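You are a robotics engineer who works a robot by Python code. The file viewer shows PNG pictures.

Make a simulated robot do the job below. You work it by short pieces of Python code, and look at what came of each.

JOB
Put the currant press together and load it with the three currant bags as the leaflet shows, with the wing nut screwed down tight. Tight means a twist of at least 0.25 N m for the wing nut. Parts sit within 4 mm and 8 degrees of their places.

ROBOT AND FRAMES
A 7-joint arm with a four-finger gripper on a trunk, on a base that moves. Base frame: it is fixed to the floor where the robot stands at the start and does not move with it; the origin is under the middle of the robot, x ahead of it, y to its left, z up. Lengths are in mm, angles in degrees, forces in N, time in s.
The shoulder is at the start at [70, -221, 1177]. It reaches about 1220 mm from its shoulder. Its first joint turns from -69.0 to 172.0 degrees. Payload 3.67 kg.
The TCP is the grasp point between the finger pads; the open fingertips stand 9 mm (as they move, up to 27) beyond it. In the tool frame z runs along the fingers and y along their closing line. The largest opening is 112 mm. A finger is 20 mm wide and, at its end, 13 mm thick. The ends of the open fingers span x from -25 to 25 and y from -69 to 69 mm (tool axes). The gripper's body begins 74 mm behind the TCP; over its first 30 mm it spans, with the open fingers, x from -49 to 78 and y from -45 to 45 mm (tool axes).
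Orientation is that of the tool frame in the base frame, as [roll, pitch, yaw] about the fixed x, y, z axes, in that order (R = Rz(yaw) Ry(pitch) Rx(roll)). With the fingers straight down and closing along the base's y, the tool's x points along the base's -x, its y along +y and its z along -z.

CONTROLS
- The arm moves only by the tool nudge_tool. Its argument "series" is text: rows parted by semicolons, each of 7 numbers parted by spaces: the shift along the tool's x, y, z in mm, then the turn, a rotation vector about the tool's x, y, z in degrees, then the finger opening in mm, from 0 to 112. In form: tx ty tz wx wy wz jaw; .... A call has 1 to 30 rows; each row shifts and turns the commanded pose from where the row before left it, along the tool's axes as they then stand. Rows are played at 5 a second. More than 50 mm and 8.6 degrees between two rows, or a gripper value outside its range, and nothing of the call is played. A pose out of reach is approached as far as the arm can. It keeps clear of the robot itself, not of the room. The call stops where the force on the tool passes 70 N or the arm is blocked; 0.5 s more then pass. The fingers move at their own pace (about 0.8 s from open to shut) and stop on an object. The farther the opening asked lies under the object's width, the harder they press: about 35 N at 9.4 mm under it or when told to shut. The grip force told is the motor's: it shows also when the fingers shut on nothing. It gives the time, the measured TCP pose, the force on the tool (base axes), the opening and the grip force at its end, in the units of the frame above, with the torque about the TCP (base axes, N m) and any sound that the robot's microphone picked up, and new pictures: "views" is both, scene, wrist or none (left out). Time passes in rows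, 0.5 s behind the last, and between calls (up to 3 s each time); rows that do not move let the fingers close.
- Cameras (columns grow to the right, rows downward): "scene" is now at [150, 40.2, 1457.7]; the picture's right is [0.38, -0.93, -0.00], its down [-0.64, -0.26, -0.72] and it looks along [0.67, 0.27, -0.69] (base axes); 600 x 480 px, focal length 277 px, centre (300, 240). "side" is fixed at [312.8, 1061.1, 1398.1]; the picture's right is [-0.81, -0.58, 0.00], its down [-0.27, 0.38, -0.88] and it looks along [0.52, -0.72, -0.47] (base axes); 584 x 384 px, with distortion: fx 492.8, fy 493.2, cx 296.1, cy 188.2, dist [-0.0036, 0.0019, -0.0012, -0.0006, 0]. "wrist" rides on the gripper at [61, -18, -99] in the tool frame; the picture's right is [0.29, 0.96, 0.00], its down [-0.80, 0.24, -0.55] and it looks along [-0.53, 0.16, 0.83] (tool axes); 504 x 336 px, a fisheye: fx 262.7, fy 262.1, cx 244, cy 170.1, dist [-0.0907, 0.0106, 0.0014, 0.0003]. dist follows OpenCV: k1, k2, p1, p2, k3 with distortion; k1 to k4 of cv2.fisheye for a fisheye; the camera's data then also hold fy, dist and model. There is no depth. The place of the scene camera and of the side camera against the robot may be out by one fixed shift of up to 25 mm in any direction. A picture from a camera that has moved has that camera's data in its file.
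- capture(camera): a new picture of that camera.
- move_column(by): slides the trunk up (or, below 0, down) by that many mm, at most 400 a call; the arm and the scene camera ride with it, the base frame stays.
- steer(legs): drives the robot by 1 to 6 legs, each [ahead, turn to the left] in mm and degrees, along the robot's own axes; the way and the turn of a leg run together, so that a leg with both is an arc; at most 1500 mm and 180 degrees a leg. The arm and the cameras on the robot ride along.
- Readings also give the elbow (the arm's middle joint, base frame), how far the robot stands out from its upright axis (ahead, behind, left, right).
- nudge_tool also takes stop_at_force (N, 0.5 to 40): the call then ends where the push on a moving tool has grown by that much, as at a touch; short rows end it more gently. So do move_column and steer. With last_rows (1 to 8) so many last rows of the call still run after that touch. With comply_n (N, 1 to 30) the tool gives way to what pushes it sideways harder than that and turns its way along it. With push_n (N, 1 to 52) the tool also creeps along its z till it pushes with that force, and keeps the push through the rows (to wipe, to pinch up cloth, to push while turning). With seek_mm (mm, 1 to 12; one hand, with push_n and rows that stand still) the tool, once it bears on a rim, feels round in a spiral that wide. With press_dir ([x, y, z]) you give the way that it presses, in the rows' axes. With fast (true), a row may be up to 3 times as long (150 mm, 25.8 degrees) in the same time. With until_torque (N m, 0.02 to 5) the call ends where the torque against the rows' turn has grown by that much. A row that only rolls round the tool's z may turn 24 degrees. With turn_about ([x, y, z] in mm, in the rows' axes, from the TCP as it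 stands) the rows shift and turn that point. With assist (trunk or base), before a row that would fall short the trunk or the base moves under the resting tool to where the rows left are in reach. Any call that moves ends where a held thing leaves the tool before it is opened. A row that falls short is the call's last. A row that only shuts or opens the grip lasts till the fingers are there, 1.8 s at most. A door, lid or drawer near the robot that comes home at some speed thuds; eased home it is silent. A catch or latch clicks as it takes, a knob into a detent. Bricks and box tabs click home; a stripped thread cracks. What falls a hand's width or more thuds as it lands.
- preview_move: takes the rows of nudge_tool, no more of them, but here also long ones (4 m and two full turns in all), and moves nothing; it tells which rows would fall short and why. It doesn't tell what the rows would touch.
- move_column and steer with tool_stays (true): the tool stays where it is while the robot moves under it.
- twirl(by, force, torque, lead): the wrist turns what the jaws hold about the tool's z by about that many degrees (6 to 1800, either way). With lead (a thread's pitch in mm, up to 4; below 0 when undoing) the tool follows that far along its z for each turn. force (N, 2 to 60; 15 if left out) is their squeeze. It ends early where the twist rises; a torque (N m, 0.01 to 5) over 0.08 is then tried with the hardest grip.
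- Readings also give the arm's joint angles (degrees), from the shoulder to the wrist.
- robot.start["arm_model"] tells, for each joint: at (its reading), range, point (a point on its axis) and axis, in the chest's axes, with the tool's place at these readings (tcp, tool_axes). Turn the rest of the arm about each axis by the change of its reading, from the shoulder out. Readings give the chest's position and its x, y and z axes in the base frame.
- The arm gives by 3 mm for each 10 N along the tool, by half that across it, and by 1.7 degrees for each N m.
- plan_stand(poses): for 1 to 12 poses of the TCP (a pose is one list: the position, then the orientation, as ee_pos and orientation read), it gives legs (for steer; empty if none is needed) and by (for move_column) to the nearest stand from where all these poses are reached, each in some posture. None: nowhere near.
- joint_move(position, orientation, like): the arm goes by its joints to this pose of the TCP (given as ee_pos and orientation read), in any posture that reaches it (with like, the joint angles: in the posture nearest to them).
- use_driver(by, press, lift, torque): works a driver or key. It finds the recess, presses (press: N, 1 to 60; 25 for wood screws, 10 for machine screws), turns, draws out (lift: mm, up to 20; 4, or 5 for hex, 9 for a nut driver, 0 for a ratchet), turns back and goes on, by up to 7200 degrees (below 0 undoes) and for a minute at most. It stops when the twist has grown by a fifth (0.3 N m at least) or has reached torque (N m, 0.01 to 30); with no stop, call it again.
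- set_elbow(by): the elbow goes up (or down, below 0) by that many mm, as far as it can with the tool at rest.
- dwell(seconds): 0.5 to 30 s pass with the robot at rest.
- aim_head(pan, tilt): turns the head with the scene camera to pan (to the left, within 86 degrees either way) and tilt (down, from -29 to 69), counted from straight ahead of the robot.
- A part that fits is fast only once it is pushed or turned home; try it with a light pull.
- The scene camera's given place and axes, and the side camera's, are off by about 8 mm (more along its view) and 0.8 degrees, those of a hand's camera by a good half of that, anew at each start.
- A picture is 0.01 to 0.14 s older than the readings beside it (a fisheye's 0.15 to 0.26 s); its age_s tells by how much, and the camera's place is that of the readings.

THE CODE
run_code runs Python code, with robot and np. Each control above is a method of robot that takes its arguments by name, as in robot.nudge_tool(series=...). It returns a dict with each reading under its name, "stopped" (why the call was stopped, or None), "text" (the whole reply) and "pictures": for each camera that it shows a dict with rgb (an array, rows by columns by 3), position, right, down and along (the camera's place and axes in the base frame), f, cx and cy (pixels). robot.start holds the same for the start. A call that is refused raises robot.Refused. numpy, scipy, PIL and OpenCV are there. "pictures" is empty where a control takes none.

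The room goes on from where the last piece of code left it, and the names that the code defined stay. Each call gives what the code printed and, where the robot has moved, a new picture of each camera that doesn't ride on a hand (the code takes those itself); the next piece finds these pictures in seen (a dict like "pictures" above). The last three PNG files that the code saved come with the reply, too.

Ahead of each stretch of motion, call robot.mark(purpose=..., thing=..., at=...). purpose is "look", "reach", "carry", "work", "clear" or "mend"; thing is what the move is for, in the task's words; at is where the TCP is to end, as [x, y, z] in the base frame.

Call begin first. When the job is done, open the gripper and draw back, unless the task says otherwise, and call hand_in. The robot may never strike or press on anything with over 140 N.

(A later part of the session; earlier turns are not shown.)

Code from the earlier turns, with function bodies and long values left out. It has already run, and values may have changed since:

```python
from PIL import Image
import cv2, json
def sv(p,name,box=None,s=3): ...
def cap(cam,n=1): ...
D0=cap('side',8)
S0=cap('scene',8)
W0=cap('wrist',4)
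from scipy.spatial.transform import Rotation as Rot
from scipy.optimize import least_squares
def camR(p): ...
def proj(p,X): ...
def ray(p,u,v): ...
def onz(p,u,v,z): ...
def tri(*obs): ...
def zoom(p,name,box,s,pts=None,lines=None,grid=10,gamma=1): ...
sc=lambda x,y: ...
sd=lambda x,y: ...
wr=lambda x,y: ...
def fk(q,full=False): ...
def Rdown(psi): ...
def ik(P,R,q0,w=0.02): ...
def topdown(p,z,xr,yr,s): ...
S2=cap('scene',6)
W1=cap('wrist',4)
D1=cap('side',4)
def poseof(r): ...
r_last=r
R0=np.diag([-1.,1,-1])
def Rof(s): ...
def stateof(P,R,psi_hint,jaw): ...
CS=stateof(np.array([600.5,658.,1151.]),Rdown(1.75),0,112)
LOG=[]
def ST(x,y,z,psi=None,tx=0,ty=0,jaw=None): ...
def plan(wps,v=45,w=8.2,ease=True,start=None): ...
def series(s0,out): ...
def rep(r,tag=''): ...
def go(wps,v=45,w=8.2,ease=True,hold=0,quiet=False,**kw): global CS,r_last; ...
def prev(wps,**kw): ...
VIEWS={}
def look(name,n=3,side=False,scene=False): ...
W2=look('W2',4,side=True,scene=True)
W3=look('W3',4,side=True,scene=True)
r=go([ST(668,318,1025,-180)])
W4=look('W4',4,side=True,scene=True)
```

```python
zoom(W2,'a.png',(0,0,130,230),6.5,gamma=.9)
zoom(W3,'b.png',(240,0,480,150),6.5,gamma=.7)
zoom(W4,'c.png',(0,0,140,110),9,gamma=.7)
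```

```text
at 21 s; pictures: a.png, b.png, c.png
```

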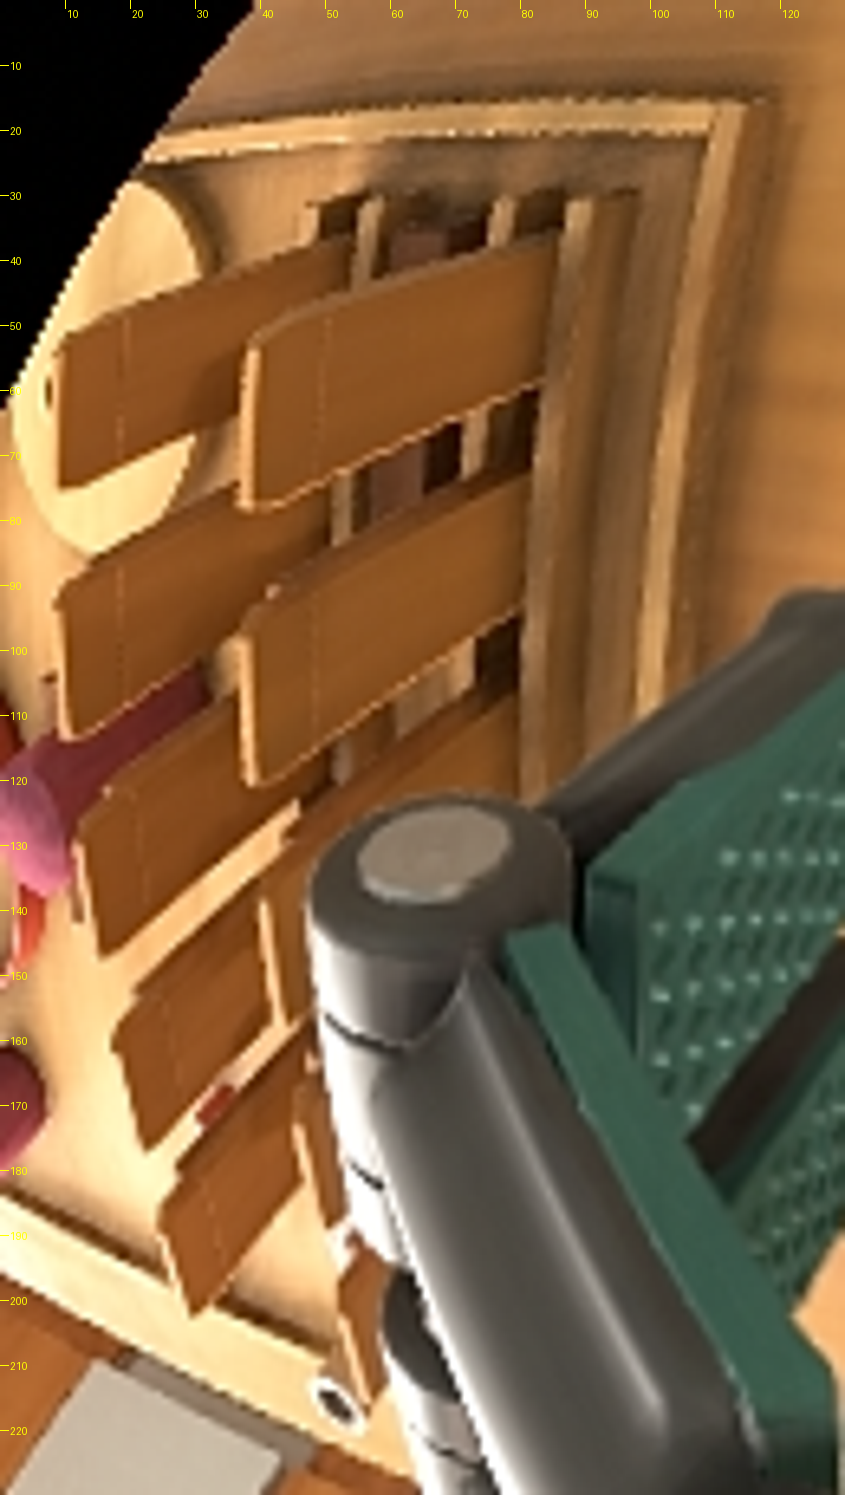

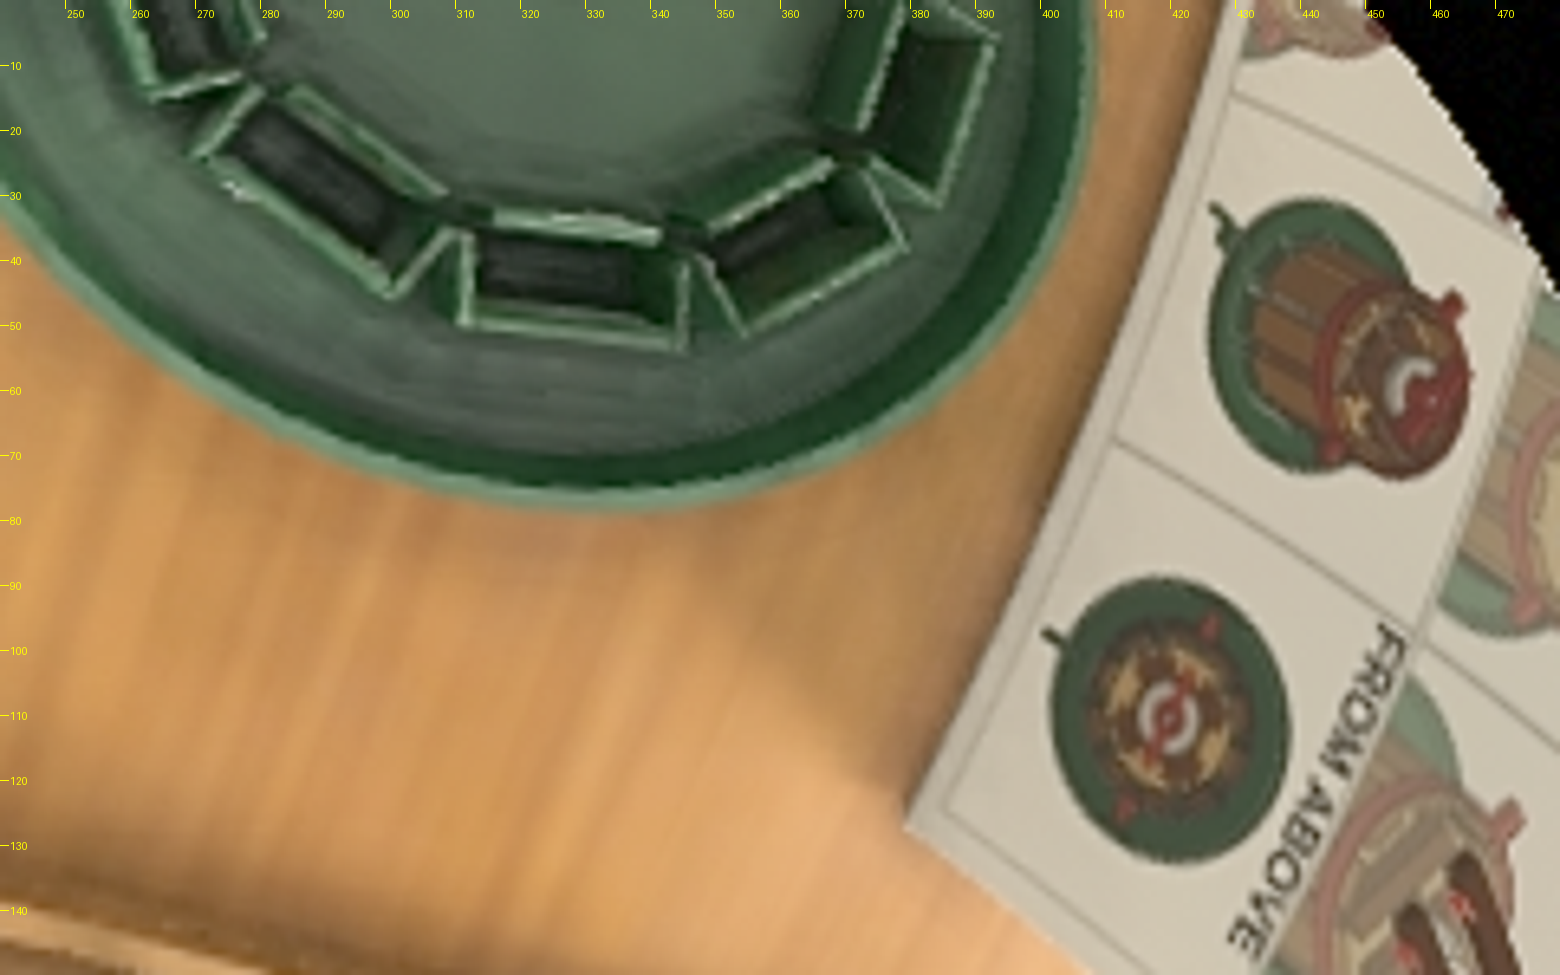

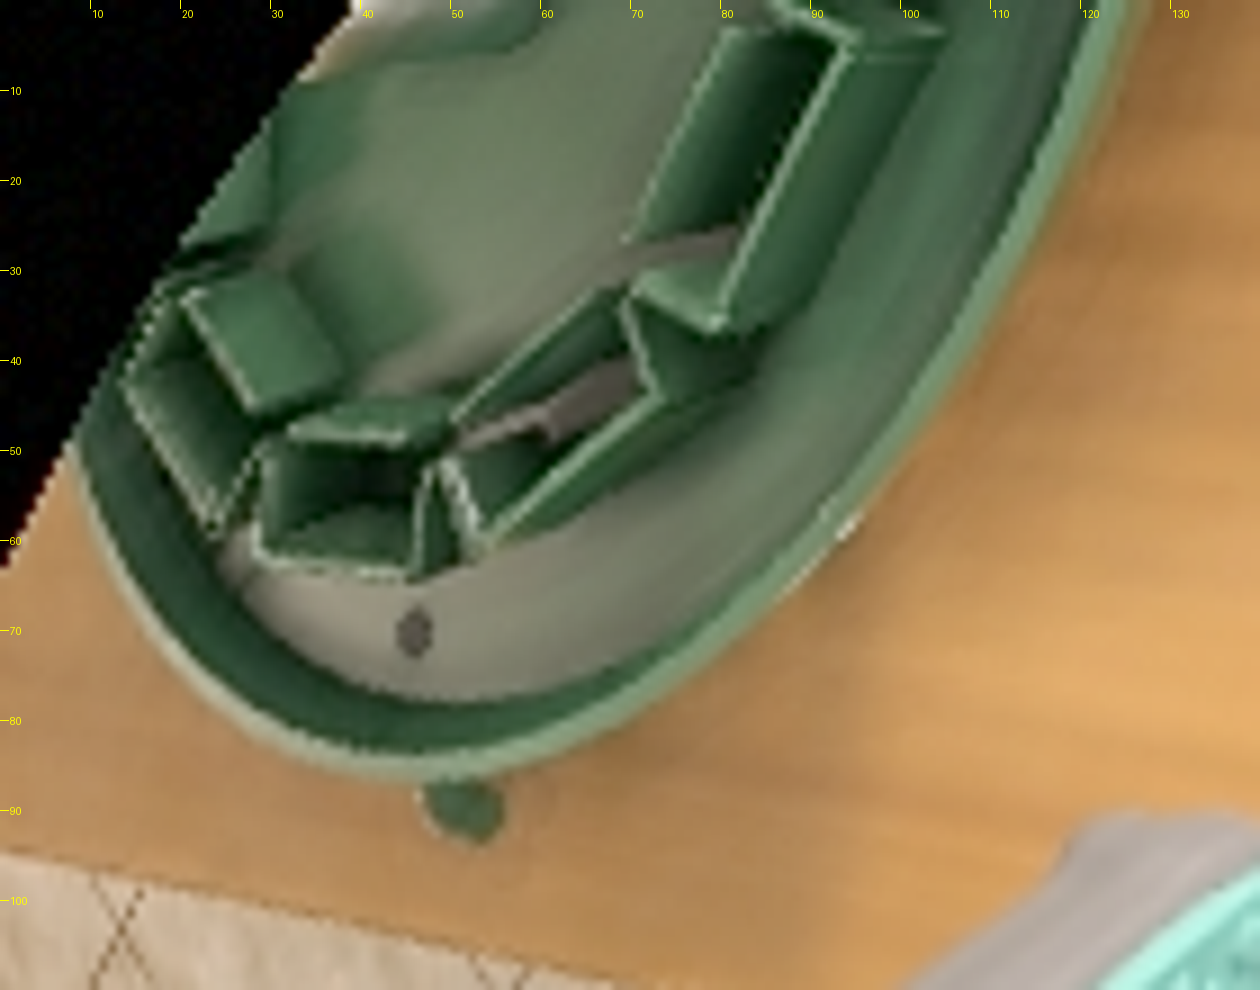

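```python
OBS=[]
def add(view,box,s,d):
    for k,(x,y) in d.items(): OBS.append((view,k,box[0]+x/s,box[1]+y/s))
add('W2',(135,15),7,{(5,1):(850,340),(5,-1):(1083,407),(6,-1):(782,333),(6,1):(553,412),(7,-1):(497,460),(7,1):(381,633),(8,-1):(363,698),(8,1):(385,893),(9,-1):(415,945),(9,1):(548,1083),(0,-1):(600,1112),(1,1):(1043,1103),(2,-1):(1097,1075),(2,1):(1220,933),(3,-1):(1248,885),(3,1):(1267,690),(4,-1):(1253,628),(4,1):(1143,455),'drain':(989,262),'sp':(851,1339),'fa':(224,1381),'fBR':(72,1170),'g3':(466,1283),'g2':(862,1383)})
add('W3',(240,0),6.5,{(6,1):(150,95),(7,-1):(200,152),(7,1):(392,295),(8,-1):(465,323),(8,1):(683,347),(9,-1):(747,333),(9,1):(905,247),(0,-1):(937,205),(0,1):(995,40),'fa':(1168,718),'fBR':(943,810),'g3':(1112,438),'g2':(1228,92)})
add('W4',(0,0),9,{(5,-1):(260,555),(5,1):(418,572),(6,-1):(480,548),(6,1):(655,398),(7,-1):(718,323),(7,1):(845,45),(4,1):(215,530),(4,-1):(127,385),'drain':(415,633)})
add('W1',(110,40),6,{(5,1):(348,285),(6,-1):(308,287),(4,1):(540,352),(4,-1):(632,463),(3,1):(657,508),(3,-1):(658,633),'drain':(457,219),'sp':(177,926),'g2':(487,993)})
add('D',(185,195),9,{(5,-1):(990,995),(5,1):(1120,878),(4,1):(935,1022),(4,-1):(718,1070),(3,1):(645,1072),(3,-1):(440,1027),(2,1):(388,995),(2,-1):(282,882),(6,-1):(1138,835),(6,1):(1130,707),(7,-1):(1108,667),(7,1):(988,568),(8,-1):(943,547),(8,1):(762,513),(9,1):(508,550),(0,-1):(460,568),(0,1):(328,667),(1,-1):(298,707),(1,1):(267,845),'drain':(1132,1066),'sp':(679,88),'fa':(297,291),'fBR':(533,352),'g3':(216,565)})
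add('W3',(170,110),6.5,{'tFL':(104,103),'tFLi':(138,150),'A0n':(140,678),'A0f':(327,712),'A1n':(470,752),'A1f':(650,783),'A2n':(785,812),'A2f':(942,835),'B0n':(92,935),'B0f':(242,958),'B1n':(375,988),'B1f':(520,1010),'rail':(118,553)})
add('W4',(195,0),5.5,{'tFL':(70,573),'tFLi':(120,540),'A0n':(335,708),'A0f':(412,492),'A1n':(492,288),'A1f':(572,50),'B0n':(830,868),'B0f':(922,683),'B1n':(1010,520),'B1f':(1093,320),'hub':(1186,686),'rail':(603,643)})
add('W2',(0,0),6.5,{'tFL':(745,100),'tFLi':(708,137),'A0n':(255,345),'A0f':(248,503),'A1n':(245,637),'A1f':(253,778),'B0n':(60,353),'B0f':(65,487),'B1n':(62,605),'B1f':(70,740),'str':(337,1403),'rail':(372,200)})
add('W0',(170,130),9,{'tFL':(1025,297),'tFLi':(980,325),'rail':(490,298),'fa':(1093,1298)})
add('W0',(0,0),2.5,{'hub':(373,424)})
add('W1',(0,0),3,{'str':(110,608)})
add('D',(260,135),10,{'A0f':(1027,507),'A0n':(1177,548),'A1f':(782,432),'A1n':(918,470),'A2f':(545,365),'A2n':(688,400),'B0f':(1193,374),'B0n':(1332,407),'B1f':(953,313),'B1n':(1090,345),'hub':(1388,537),'str':(40,249),'wash':(698,52),'rail':(1325,880)})
add('S2',(315,165),6.5,{'hub':(670,638),'str':(279,93),'wash':(888,185),'tFLi':(107,798),'nut':(464,191)})
add('S2',(150,100),7,{'drain':(620,1272),'fa':(916,719),'sp':(588,742),(5,1):(672,1198),(5,-1):(562,1197),(8,1):(835,947),(0,-1):(730,878),(4,-1):(463,1143),(3,-1):(440,1035),(2,-1):(500,942),'fBR':(1027,808)})
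add('S0',(255,175),13,{'hub':(1178,1128),'str':(1010,167),'tFLi':(158,1110)})
add('S0',(170,90),5,{'wash':(1263,650),'sp':(184,435),'nut':(938,583)})
TIP=[((25,56,0),361.7,155.5),((5,56,0),345.2,184.5),((-5,56,0),337.3,198.3),((-25,56,0),321.7,221.7),((25,56,1),398.8,211.3),((5,56,1),374.2,242),((-5,56,1),362.2,258.7),((-25,56,1),340.5,279.3),((25,-56,0),145.8,95.0),((5,-56,0),141.3,131.7),((-5,-56,0),139.0,147.5),((25,-56,1),98,135.8)]
CAMS={'D':D0,'S2':S2,'S0':S0}
WC0=np.array([60.8,-18,-100.3]); WR0=np.array([[0.2888,0.9574,0.0],[-0.7984,0.241,-0.552],[-0.5287,0.1588,0.8338]]).T
u_,s_,v_=np.linalg.svd(WR0); WR0=u_@v_
def mk(p,pos,Rm):
    q=dict(p); q['position']=pos; q['right'],q['down'],q['along']=Rm.T; return q
rv=lambda v:Rot.from_rotvec(np.radians(v)).as_matrix()
def toolpose(W):
    Pm,Rm=poseof(W['r']); Pc,Rc=W['CS'][:3],Rof(W['CS'])
    R2=camR(W)@WR0.T; P2=W['position']-R2@WC0
    Rr=Rot.from_matrix([Rm,Rc,R2]).mean().as_matrix()
    return (Pm+Pc+P2)/3,Rr
def wcam(W,wx,d=np.zeros(6),pose=None):
    P,R=toolpose(W) if pose is None else pose; P=P+d[:3]; R=rv(d[3:])@R
    return mk(W,P+R@(WC0+wx[:3]),R@rv(wx[3:])@WR0)
def BA(verbose=True):
    global WX,PR,PTS,CAL,DV,FP
    views=sorted({o[0] for o in OBS}); names=sorted({o[1] for o in OBS if isinstance(o[1],str) and o[1]!='sp'})
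    base={v:(CAMS[v] if v in CAMS else VIEWS[v]) for v in views}
    TP={v:toolpose(VIEWS[v]) for v in views if v not in CAMS}
    X0=[tri(*[(base[o[0]],o[2],o[3]) for o in OBS if o[1]==n])[0] for n in names]
    x0=np.r_[np.zeros(6),[724,571,0,880,72,19,1025],[-30,25,5,56,9],np.zeros(6*len(views)),np.ravel(X0)]
    def un(x):
        dv={v:x[18+6*i:24+6*i] for i,v in enumerate(views)}
        cams={v:(mk(base[v],base[v]['position']+dv[v][:3],rv(dv[v][3:])@camR(base[v])) if v in CAMS else wcam(base[v],x[:6],dv[v],TP[v])) for v in views}
        pts=dict(zip(names,x[18+6*len(views):].reshape(-1,3))); pr=x[6:13]
        pts['sp']=np.array([pr[0],pr[1],pr[6]])
        for k in range(10):
            a=np.radians(pr[2]+36*k)
            for s in (1,-1): pts[(k,s)]=np.array([pr[0]+pr[4]*np.cos(a)-s*pr[5]*np.sin(a),pr[1]+pr[4]*np.sin(a)+s*pr[5]*np.cos(a),pr[3]])
        return dv,cams,pts
    order=[o for v in views for o in OBS if o[0]==v]
    def f(x):
        dv,cams,pts=un(x); res=[]
        for v in views:
            oo=[o for o in OBS if o[0]==v]
            res.append((proj(cams[v],[pts[o[1]] for o in oo])-np.array([o[2:] for o in oo])).ravel()/.5)
        ct=mk(W1,WC0+x[:3],rv(x[3:6])@WR0); zb,xo,xi,yy,zt=x[13:18]
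        T=[[np.sign(t[0][0])*(xo if abs(t[0][0])>10 else xi),np.sign(t[0][1])*yy,zb if t[0][2] else zt] for t in TIP]
        res.append((proj(ct,T)-np.array([t[1:] for t in TIP])).ravel()/.7)
        res.append([(xo-25)/.7,(xi-5)/.7,(yy-56)/.3,(zt-9)/.5]); res.append(x[:6]/[6,6,6,1,1,1])
        for v in views: res.append(dv[v]/([25,25,25,1.5,1.5,1.5] if v in CAMS else ([1.5,1.5,.7,.15,.15,.2] if v=='W0' else [.6,.6,.6,.13,.13,.13])))
        return np.concatenate(res)
    s=least_squares(f,x0,loss='soft_l1',f_scale=1.5,x_scale='jac'); x=s.x
    DV,CAL,PTS=un(x); WX=x[:6]; PR=x[6:13]; FP=x[13:18]
    sd_=np.sqrt(np.diag(np.linalg.pinv(s.jac.T@s.jac)))
    if verbose:
        print('wrist',WX,sd_[:6]); print('press',PR,sd_[6:13]); print('pad',FP)
        for v in views: print(v,DV[v])
        e=s.fun[:2*len(order)].reshape(-1,2)*.5; print('rms',np.sqrt((e**2).mean()))
        print([(o[0],o[1],ee.round(1).tolist()) for o,ee in zip(order,e) if np.abs(ee).max()>1.0])
        print('tips',(s.fun[2*len(order):2*len(order)+2*len(TIP)]*.7).round(1))
        for n in names: print(n,PTS[n])
BA()
```

```text
wrist [ 6.33 -3.14 -0.57  0.32  0.01  0.15] [0.44 0.39 0.79 0.1  0.11 0.13]
press [ 736.12  577.22   -0.46  893.55   78.76   19.1  1038.72] [0.68 0.58 0.16 1.27 0.3  0.13 1.08]
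pad [-35.66  24.68   5.09  56.29   9.03]
D [ 1.34 15.06 17.34  0.41  0.02 -0.39]
S0 [ 1.69  1.46 22.99  0.27 -0.25 -0.55]
S2 [ 0.92  3.46 19.59  0.02 -0.51 -0.57]
W0 [-1.08  0.69 -0.07  0.04  0.04  0.03]
W1 [ 0.12  0.16  0.    0.03 -0.07 -0.07]
W2 [-0.3  -0.88  0.21 -0.05  0.03 -0.14]
W3 [ 0.06  0.13 -0.27 -0.04 -0.01  0.01]
W4 [0.26 0.23 0.08 0.09 0.17 1.36]
rms 0.35851158074628336
[('S2', (8, 1), [1.5, -0.0]), ('S2', (4, -1), [-0.2, -1.1]), ('W1', (3, -1), [-0.3, 1.5]), ('W2', (4, 1), [-1.0, -0.5]), ('W2', 'B1f', [-0.2, -1.4])]
tips [ 1.1 -0.3  1.3 -0.4  1.  -0.5  1.4 -0.2 -0.5  0.1 -1.   1.6 -1.3 -0.9 -1.2  1.4 -0.2 -1.1 -0.7 -1.  -0.1  0.6  2.3  1.2]
A0f [697.46 313.23 969.1 ]
A0n [668.1  312.22 968.8 ]
A1f [752.97 313.88 969.52]
A1n [722.89 312.85 969.67]
A2f [810.52 311.43 967.14]
A2n [777.98 312.   968.8 ]
B0f [697.91 242.39 968.11]
B0n [669.03 242.08 969.5 ]
B1f [753.77 240.54 966.96]
B1n [723.5  240.85 967.88]
drain [640.63 578.08 872.2 ]
fBR [899.46 440.36 850.23]
fa [922.4  490.02 883.59]
g2 [902.23 640.64 853.22]
g3 [903.02 541.   848.93]
hub [703.68 117.72 875.4 ]
nut [987.31 146.97 868.85]
rail [656.16 248.86 866.14]
str [997.   248.   919.79]
tFL [632.62 352.02 854.39]
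tFLi [641.64 344.33 854.24]
wash [1015.05  -82.05  853.53]
at 21 s; pictures: none, as the robot has not moved
```

```python
Wn=cap('wrist',4)
print(Wn['age_s'],W4['age_s'],W3['age_s'],W2['age_s'],Wn['position'],W4['position'])
c=robot.capture(camera='wrist'); print(c['text'],c['taken'])
g=lambda p:cv2.cvtColor(p['rgb'],cv2.COLOR_RGB2GRAY)
pp=np.float32([[410,124],[46,70],[208,104],[256,129],[346,158],[305,117],[290,52]]).reshape(-1,1,2)
q,st,er=cv2.calcOpticalFlowPyrLK(g(W4),g(Wn),pp,None,winSize=(21,21))
print((q-pp).reshape(-1,2))
```

```text
0.2 0.2 0.204 0.204 [ 727.3  334.9 1125.1] [ 727.3  334.9 1125.1]
taken 
[[ 0.01  0.  ]
 [ 0.   -0.  ]
 [-0.02 -0.  ]
 [ 0.   -0.02]
 [ 0.   -0.  ]
 [ 0.    0.02]
 [-0.   -0.02]]
at 21 s; pictures: none, as the robot has not moved
```

```python
r=robot.dwell(seconds=0.5); rep(r)
Wn=cap('wrist',4)
q,st,er=cv2.calcOpticalFlowPyrLK(g(W4),g(Wn),pp,None,winSize=(21,21))
print((q-pp).reshape(-1,2), Wn['position'])
```

```text
t 21.4 stop None 
  meas [ 667.6  317.1 1024.3 -180.3    0.2   -0.   112. ] d [-0.4 -0.9 -0.7 -0.3  0.2 -0. ] 
  F [0.7, 0.0, 0.2] T [0.02, 0.02, 0.01] grip 0.1 J [143.8, 28.8, 37.4, 130.2, 120.4, 50.5, 70.1] chest z 1178.4 {}
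[[ 0.54 -5.2 ]
 [-1.14  4.83]
 [-1.48 -0.03]
 [-2.74 -1.54]
 [-0.67 -3.77]
 [-0.85 -2.41]
 [-4.78 -2.88]] [ 727.   335.9 1124.9]
at 21 s; pictures: scene, side
```

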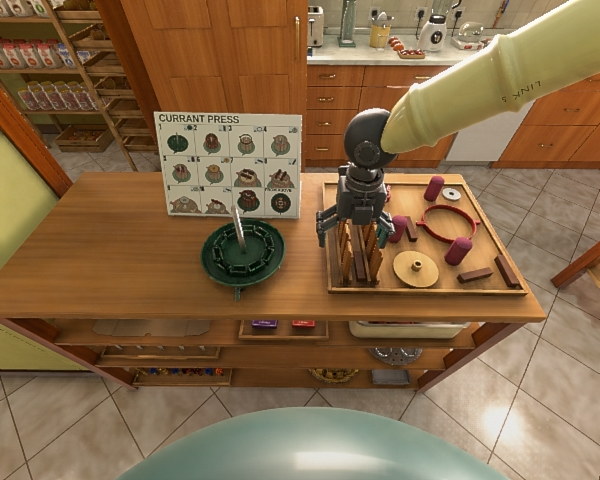

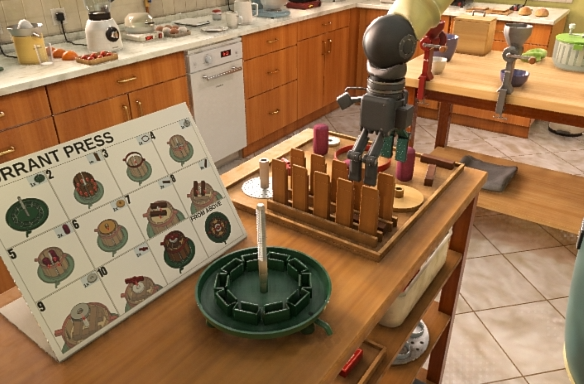

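```python
r_last=r
W4b=look('W4b',4,side=True,scene=True)
oo=[o for o in OBS if o[0]=='W4']
pp=np.float32([[o[2]-.5,o[3]-.5] for o in oo]).reshape(-1,1,2)
q,st,er=cv2.calcOpticalFlowPyrLK(g(W4),g(W4b),pp,None,winSize=(15,15))
OBS=[o for o in OBS if o[0]!='W4']+[('W4b',o[1],float(a[0,0]+.5),float(a[0,1]+.5)) for o,a in zip(oo,q)]
LAG={'W2':np.r_[-80,103,66,0,0,1.75]/146*3,'W3':np.r_[-10,120,23,0,0,90]/90*1.4}
_wcam=wcam
def BA(verbose=True):
    global WX,PR,PTS,CAL,DV,FP
    views=sorted({o[0] for o in OBS}); names=sorted({o[1] for o in OBS if isinstance(o[1],str) and o[1]!='sp'})
    base={v:(CAMS[v] if v in CAMS else VIEWS[v]) for v in views}
    TP={v:toolpose(VIEWS[v]) for v in views if v not in CAMS}
    X0=[tri(*[(base[o[0]],o[2],o[3]) for o in OBS if o[1]==n])[0] for n in names]
    N=20
    x0=np.r_[np.zeros(6),[735,577,0,890,78,19,1038],[-35,25,5,56,9],[0,0],np.zeros(6*len(views)),np.ravel(X0)]
    def un(x):
        dv={v:x[N+6*i:N+6+6*i] for i,v in enumerate(views)}
        lag={'W2':LAG['W2']*x[18],'W3':LAG['W3']*x[19]}
        cams={v:(mk(base[v],base[v]['position']+dv[v][:3],rv(dv[v][3:])@camR(base[v])) if v in CAMS else wcam(base[v],x[:6],dv[v]+lag.get(v,0),TP[v])) for v in views}
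        pts=dict(zip(names,x[N+6*len(views):].reshape(-1,3))); pr=x[6:13]
        pts['sp']=np.array([pr[0],pr[1],pr[6]])
        for k in range(10):
            a=np.radians(pr[2]+36*k)
            for s in (1,-1): pts[(k,s)]=np.array([pr[0]+pr[4]*np.cos(a)-s*pr[5]*np.sin(a),pr[1]+pr[4]*np.sin(a)+s*pr[5]*np.cos(a),pr[3]])
        return dv,cams,pts
    order=[o for v in views for o in OBS if o[0]==v]
    def f(x):
        dv,cams,pts=un(x); res=[]
        for v in views:
            oo=[o for o in OBS if o[0]==v]
            res.append((proj(cams[v],[pts[o[1]] for o in oo])-np.array([o[2:] for o in oo])).ravel()/.5)
        ct=mk(W1,WC0+x[:3],rv(x[3:6])@WR0); zb,xo,xi,yy,zt=x[13:18]
        T=[[np.sign(t[0][0])*(xo if abs(t[0][0])>10 else xi),np.sign(t[0][1])*yy,zb if t[0][2] else zt] for t in TIP]
        res.append((proj(ct,T)-np.array([t[1:] for t in TIP])).ravel()/.7)
        res.append([(xo-25)/.7,(xi-5)/.7,(yy-56)/.8,(zt-9)/.5,x[18]-.5,x[19]-.5]); res.append(x[:6]/[6,6,6,1,1,1])
        for v in views: res.append(dv[v]/([25,25,25,1.5,1.5,1.5] if v in CAMS else ([1.5,1.5,.7,.15,.15,.2] if v=='W0' else [.6,.6,.6,.13,.13,.13])))
        return np.concatenate(res)
    s=least_squares(f,x0,loss='soft_l1',f_scale=2,x_scale='jac'); x=s.x
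    DV,CAL,PTS=un(x); WX=x[:6]; PR=x[6:13]; FP=x[13:18]
    sd_=np.sqrt(np.diag(np.linalg.pinv(s.jac.T@s.jac)))
    if verbose:
        print('wrist',WX,sd_[:6]); print('press',PR,sd_[6:13]); print('pad',FP,'lag',x[18:20],sd_[18:20])
        for v in views: print(v,DV[v])
        e=s.fun[:2*len(order)].reshape(-1,2)*.5; print('rms',np.sqrt((e**2).mean()))
        print([(o[0],o[1],ee.round(1).tolist()) for o,ee in zip(order,e) if np.abs(ee).max()>1.0])
        print('tips',(s.fun[2*len(order):2*len(order)+2*len(TIP)]*.7).round(1))
        for n in names: print(n,PTS[n])
BA()
```

```text
wrist [ 6.37 -3.18 -0.91  0.3   0.05  0.12] [0.5  0.4  0.88 0.09 0.1  0.13]
press [ 735.29  577.81   -0.3   894.97   78.43   19.03 1039.65] [0.65 0.61 0.16 1.29 0.29 0.12 1.12]
pad [-35.84  24.69   5.11  56.5    9.03] lag [-0.04  0.16] [0.29 0.12]
D [ 0.46 11.14 17.17  0.5   0.01 -0.18]
S0 [ 4.54  0.64 25.29  0.26 -0.1  -0.36]
S2 [ 2.84  3.56 19.69  0.   -0.44 -0.42]
W0 [-0.2   1.33  0.11  0.05 -0.02  0.12]
W1 [ 0.19  0.17 -0.02  0.03 -0.08 -0.01]
W2 [-0.28 -0.39  0.11 -0.03  0.03  0.01]
W3 [ 0.06  0.23 -0.58 -0.02  0.01 -0.01]
W4b [ 0.04 -0.24  0.34  0.09  0.12  0.02]
rms 0.3604144982401522
[('S2', (8, 1), [1.5, -0.0]), ('S2', (4, -1), [-0.2, -1.1]), ('W1', (3, -1), [-0.2, 1.4]), ('W2', 'B1f', [-0.1, -1.1])]
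tips [ 1.  -0.3  1.3 -0.5  0.9 -0.6  1.4 -0.3 -0.6  0.1 -1.   1.6 -1.3 -0.9 -1.1  1.4 -0.5 -1.2 -0.9 -1.2 -0.4  0.4  2.   1.1]
A0f [697.84 314.78 969.83]
A0n [668.6  313.77 969.62]
A1f [753.39 315.2  969.88]
A1n [723.34 314.17 970.11]
A2f [810.61 313.12 967.66]
A2n [778.17 313.5  969.27]
B0f [698.86 243.11 967.84]
B0n [669.82 243.55 969.94]
B1f [754.62 242.4  967.41]
B1n [724.46 240.93 967.43]
drain [640.15 578.33 873.61]
fBR [898.63 442.05 851.4 ]
fa [921.37 491.54 884.69]
g2 [899.67 641.19 855.76]
g3 [901.63 542.39 850.42]
hub [705.66 118.59 875.05]
nut [988.45 148.92 868.62]
rail [657.06 250.14 866.6 ]
str [996.95 249.91 920.07]
tFL [632.97 353.3  855.71]
tFLi [642.08 345.43 855.05]
wash [1017.13  -80.13  852.94]
at 21 s; pictures: none, as the robot has not moved
```

```python
def CW(W): return wcam(W,WX)
def CD(p): return mk(p,CAL['D']['position'],camR(CAL['D']))
def CSn(p): return mk(p,CAL['S2']['position'],camR(CAL['S2']))
def polar(X,k):
    a=np.radians(PR[2]+36*k); d=X[:2]-PR[:2]; return np.array([d@[np.cos(a),np.sin(a)],d@[-np.sin(a),np.cos(a)]])
for k,xy in [(5,(850,450)),(5,(1012,497)),(6,(622,502)),(6,(790,452)),(8,(468,718)),(8,(487,865)),(9,(510,912)),(9,(597,1007)),(0,(648,1040)),(1,(1003,1040)),(4,(1050,507)),(4,(1148,665))]:
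    print(k,'inner wall',polar(onz(CAL['W2'],135+xy[0]/7,15+xy[1]/7,PR[3]),k))
for k,xy in [(5,(857,365)),(5,(1035,410)),(5,(1020,455)),(5,(848,410)),(6,(595,420)),(6,(772,365)),(6,(787,407)),(6,(612,462))]:
    print(k,'floor',polar(onz(CAL['W2'],135+xy[0]/7,15+xy[1]/7,873.6),k))
ims=[]
for nm,sp in (('W1',D1),('W2',W2['side']),('W3',W3['side']),('W4b',W4b['side'])):
    P,R=toolpose(VIEWS[nm]); c=CD(sp); u,v=proj(c,P)[0].astype(int)
    L=[np.array([[x0,y,9],[x1,y,9],[x1,y,-35.8],[x0,y,-35.8],[x0,y,9]])@R.T+P for y in (56.5,-56.5) for x0,x1 in ((5,24.7),(-5,-24.7))]
    ims.append(np.array(zoom(c,None,(u-65,v-60,u+65,v+50),6,lines=L,gamma=.7)))
Image.fromarray(np.vstack([np.hstack(ims[:2]),np.hstack(ims[2:])])).save('a.png')
def sideview(p,x,yr,zr,s):
    ys=np.arange(yr[0],yr[1],1/s); zs=np.arange(zr[1],zr[0],-1/s)
    Z,Y=np.meshgrid(zs,ys,indexing='ij'); Pp=np.stack([np.full(Z.size,x),Y.ravel(),Z.ravel()],1)
    uv=proj(p,Pp)-0.5
    return cv2.remap(p['rgb'],uv[:,0].reshape(Z.shape).astype(np.float32),uv[:,1].reshape(Z.shape).astype(np.float32),cv2.INTER_CUBIC)
zoom(CAL['W4b'],'b.png',(235,0,380,165),9)
```

```text
5 inner wall [59.26 13.85]
5 inner wall [ 59.91 -13.9 ]
6 inner wall [59.71 14.4 ]
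6 inner wall [ 58.82 -14.3 ]
8 inner wall [ 60.7  -14.25]
8 inner wall [59.77 14.5 ]
9 inner wall [ 59.85 -13.56]
9 inner wall [60.05 11.6 ]
0 inner wall [ 59.62 -14.91]
1 inner wall [60.97 16.15]
4 inner wall [60.86 18.91]
4 inner wall [ 58.98 -14.55]
5 floor [70.04 15.16]
5 floor [ 72.15 -16.72]
5 floor [ 63.29 -17.  ]
5 floor [61.62 14.11]
6 floor [70.93 17.08]
6 floor [ 70.17 -15.09]
6 floor [ 62.   -15.01]
6 floor [62.53 17.04]
at 21 s; pictures: a.png, b.png
```

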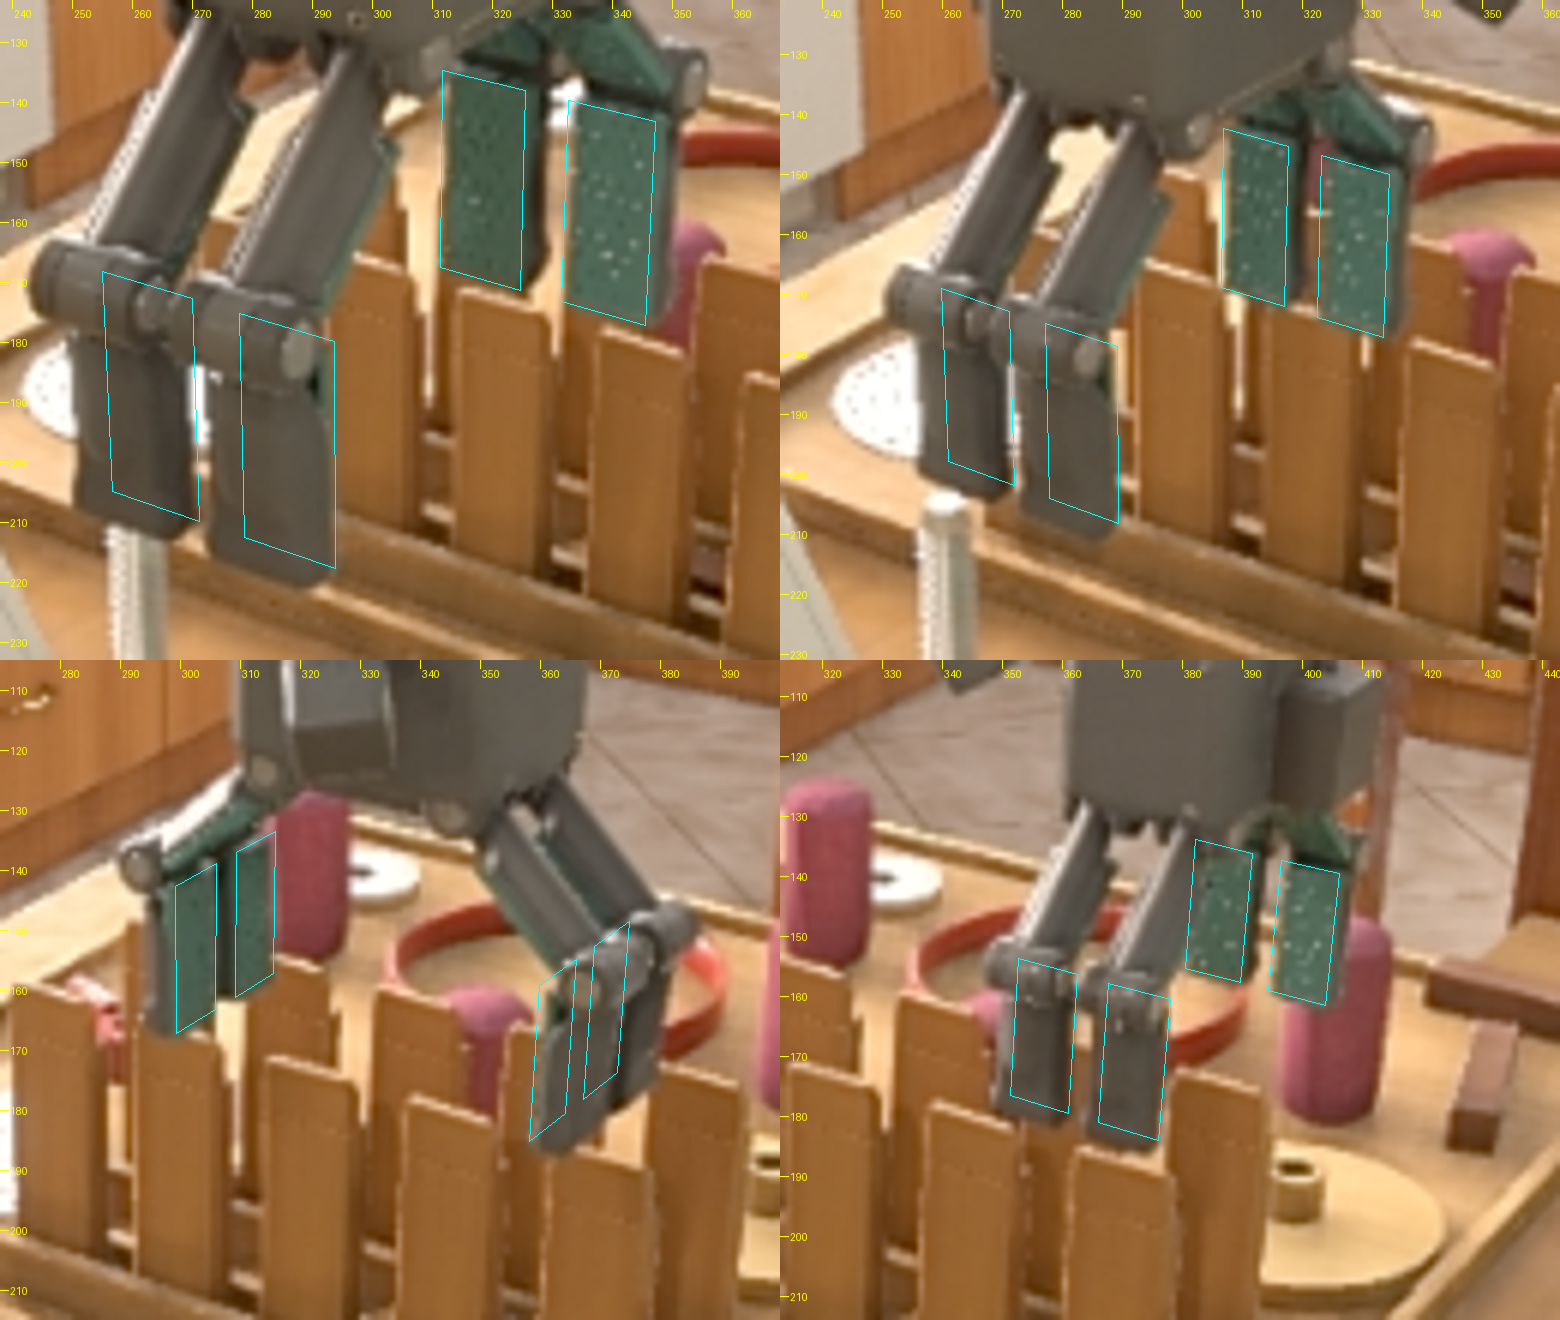

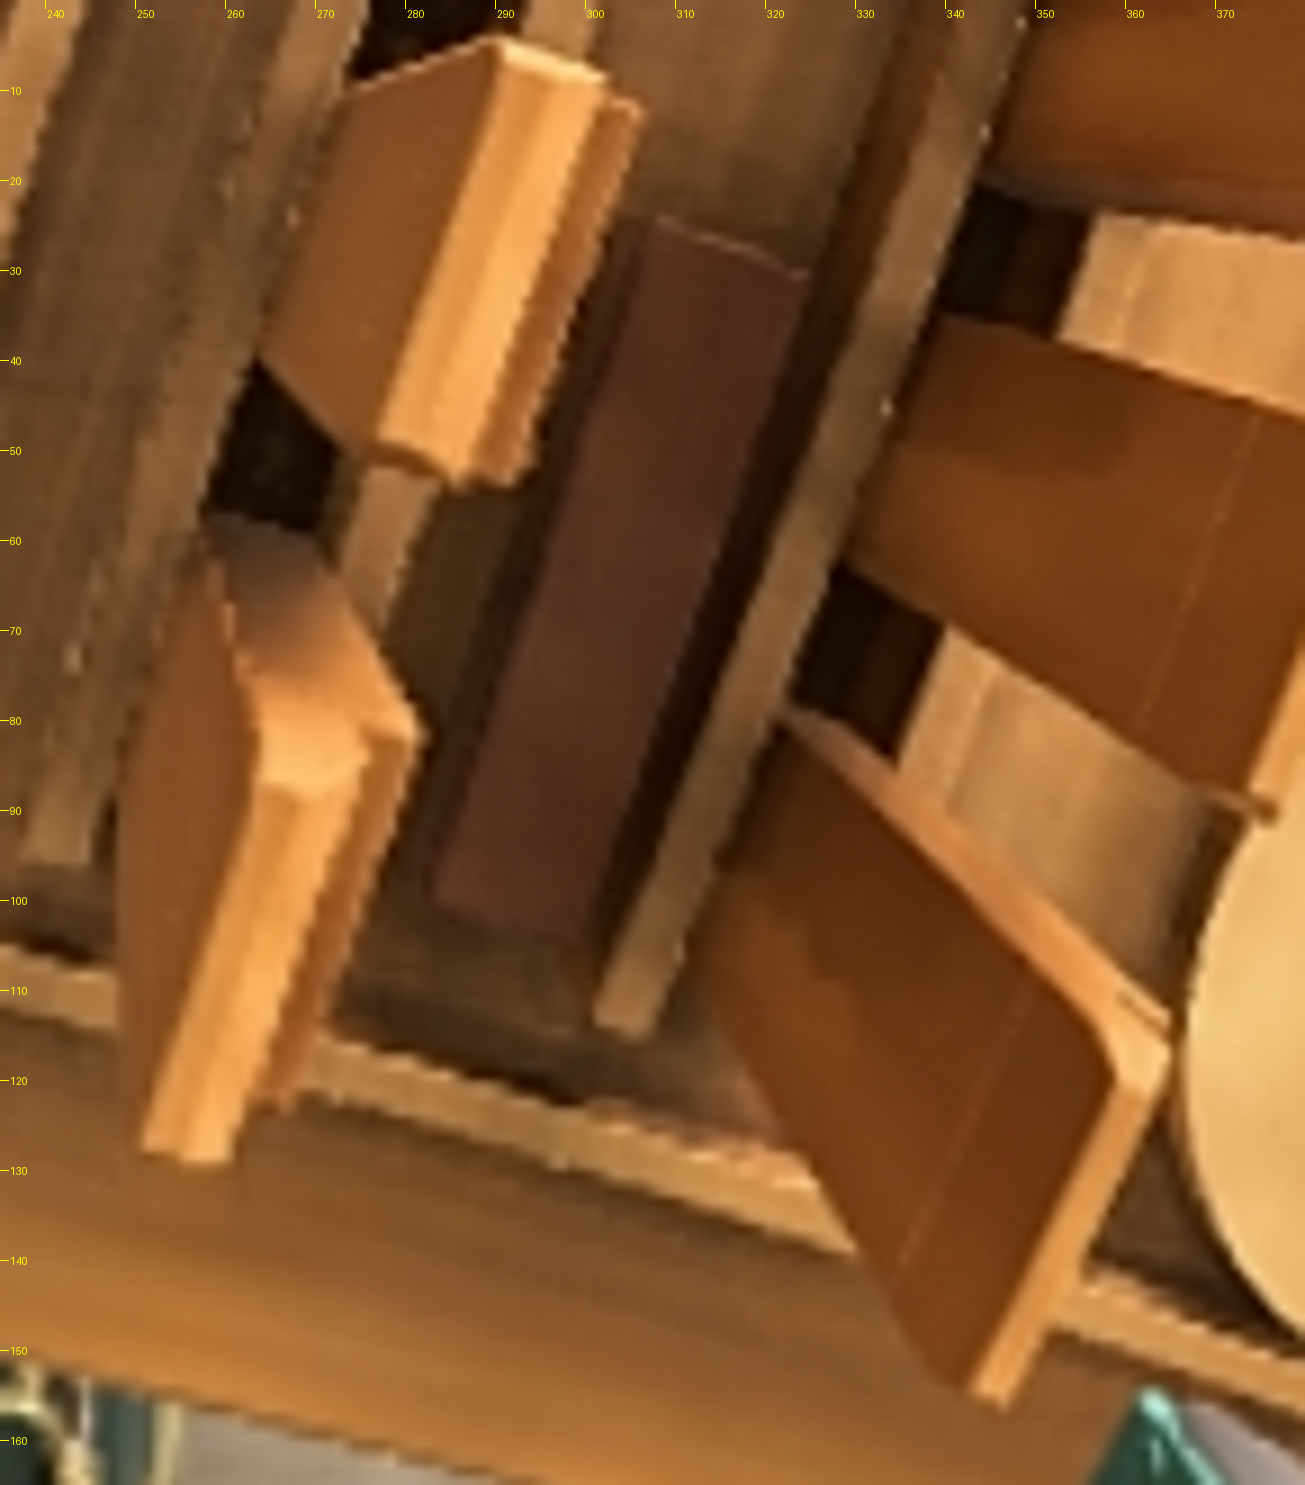

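```python
def onplane(p,u,v,ax,val):
    d=ray(p,u,v); o=np.array(p['position'],float); return o+d*(val-o[ax])/d[ax]
for nm,xy in dict(seamL=(150,588),seamR=(343,620),botL=(215,322),botR=(373,352),topL=(138,668),topR=(330,704)).items():
    print(nm,onplane(CAL['W3'],170+xy[0]/6.5,110+xy[1]/6.5,1,315.8))
for nm,xy in dict(top_in_far=(260,790),top_out_far=(290,797),top_in_near=(140,1147),top_out_near=(178,1160)).items(): print(nm,onz(CAL['W4b'],235+xy[0]/9,xy[1]/9,969.7))
for z in (948,951,954):
  for nm,xy in dict(sh_in=(370,737),sh_out=(425,738),sh_out_near=(290,1115),A1_out_far=(642,108),A1_out_near=(518,482)).items(): print(z,nm,onz(CAL['W4b'],235+xy[0]/9,xy[1]/9,z))
# inner faces in the side camera: top middle of each stave
for nm,(xy,yy) in dict(A0=((1102,530),315.5),A1=((850,453),315.5),A2=((617,385),315.5),A3=((397,314),315.5),A4=((192,255),315.5),B0=((1263,393),245),B1=((1022,331),245),B2=((793,265),245),B3=((575,203),245),B4=((370,147),245)).items():
    print(nm,onplane(CAL['D'],260+xy[0]/10,135+xy[1]/10,1,yy),onz(CAL['D'],260+xy[0]/10,135+xy[1]/10,969.5))
def stave_lines(x,yin,z0=845,zt=969.7,zs=951,w=16.5,t=12,tt=6.5):
    L=[]
    for s in (1,-1):
        L.append([[x+s*w,yin,z0],[x+s*w,yin,zt-6],[x+s*(w-1.7),yin,zt],[x+s*(w-1.7),yin-2.5,zt],[x+s*w,yin-tt,zt-6],[x+s*w,yin-tt,zs],[x+s*w,yin-t,zs],[x+s*w,yin-t,z0]])
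    for yy,zz,ww in ((yin,zt,w-1.7),(yin-t,zs,w),(yin,zs,w)): L.append([[x-ww,yy,zz],[x+ww,yy,zz]])
    return [np.array(l) for l in L]
L=[l for i in range(5) for yin in (315.6,245) for l in stave_lines(683.3+55*i,yin)]
zoom(CAL['W4b'],'a.png',(235,0,420,165),8,lines=L)
zoom(CAL['D'],'b.png',(260,135,410,265),10,lines=L)
zoom(CAL['W0'],'c.png',(180,140,280,290),9,lines=L)
```

```text
seamL [666.66 315.8  951.07]
seamR [699.46 315.8  947.27]
botL [666.23 315.8  866.08]
botR [699.73 315.8  862.08]
topL [667.73 315.8  970.39]
topR [698.74 315.8  968.09]
top_in_far [696.88 315.74 969.7 ]
top_out_far [697.02 313.63 969.7 ]
top_in_near [668.39 315.57 969.7 ]
top_out_near [668.2  312.63 969.7 ]
948 sh_in [698.51 305.85 948.  ]
948 sh_out [699.83 301.75 948.  ]
948 sh_out_near [665.62 301.52 948.  ]
948 A1_out_far [755.6  302.48 948.  ]
948 A1_out_near [722.3  301.74 948.  ]
951 sh_in [699.12 306.4  951.  ]
951 sh_out [700.42 302.36 951.  ]
951 sh_out_near [666.79 302.14 951.  ]
951 A1_out_far [755.25 303.08 951.  ]
951 A1_out_near [722.51 302.35 951.  ]
954 sh_in [699.73 306.95 954.  ]
954 sh_out [701.01 302.98 954.  ]
954 sh_out_near [667.95 302.76 954.  ]
954 A1_out_far [754.9  303.68 954.  ]
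954 A1_out_near [722.72 302.97 954.  ]
A0 [682.13 315.5  969.97] [682.52 314.69 969.5 ]
A1 [737.86 315.5  970.06] [738.39 314.54 969.5 ]
A2 [792.44 315.5  969.43] [792.37 315.62 969.5 ]
A3 [846.97 315.5  970.36] [848.   314.03 969.5 ]
A4 [900.6  315.5  969.58] [900.7  315.37 969.5 ]
B0 [683.16 245.   970.  ] [683.58 244.07 969.5 ]
B1 [738.11 245.   968.62] [737.28 246.62 969.5 ]
B2 [793.42 245.   968.88] [792.75 246.15 969.5 ]
B3 [848.98 245.   968.93] [848.3  246.05 969.5 ]
B4 [904.04 245.   968.42] [902.61 246.99 969.5 ]
at 21 s; pictures: a.png, b.png, c.png
```

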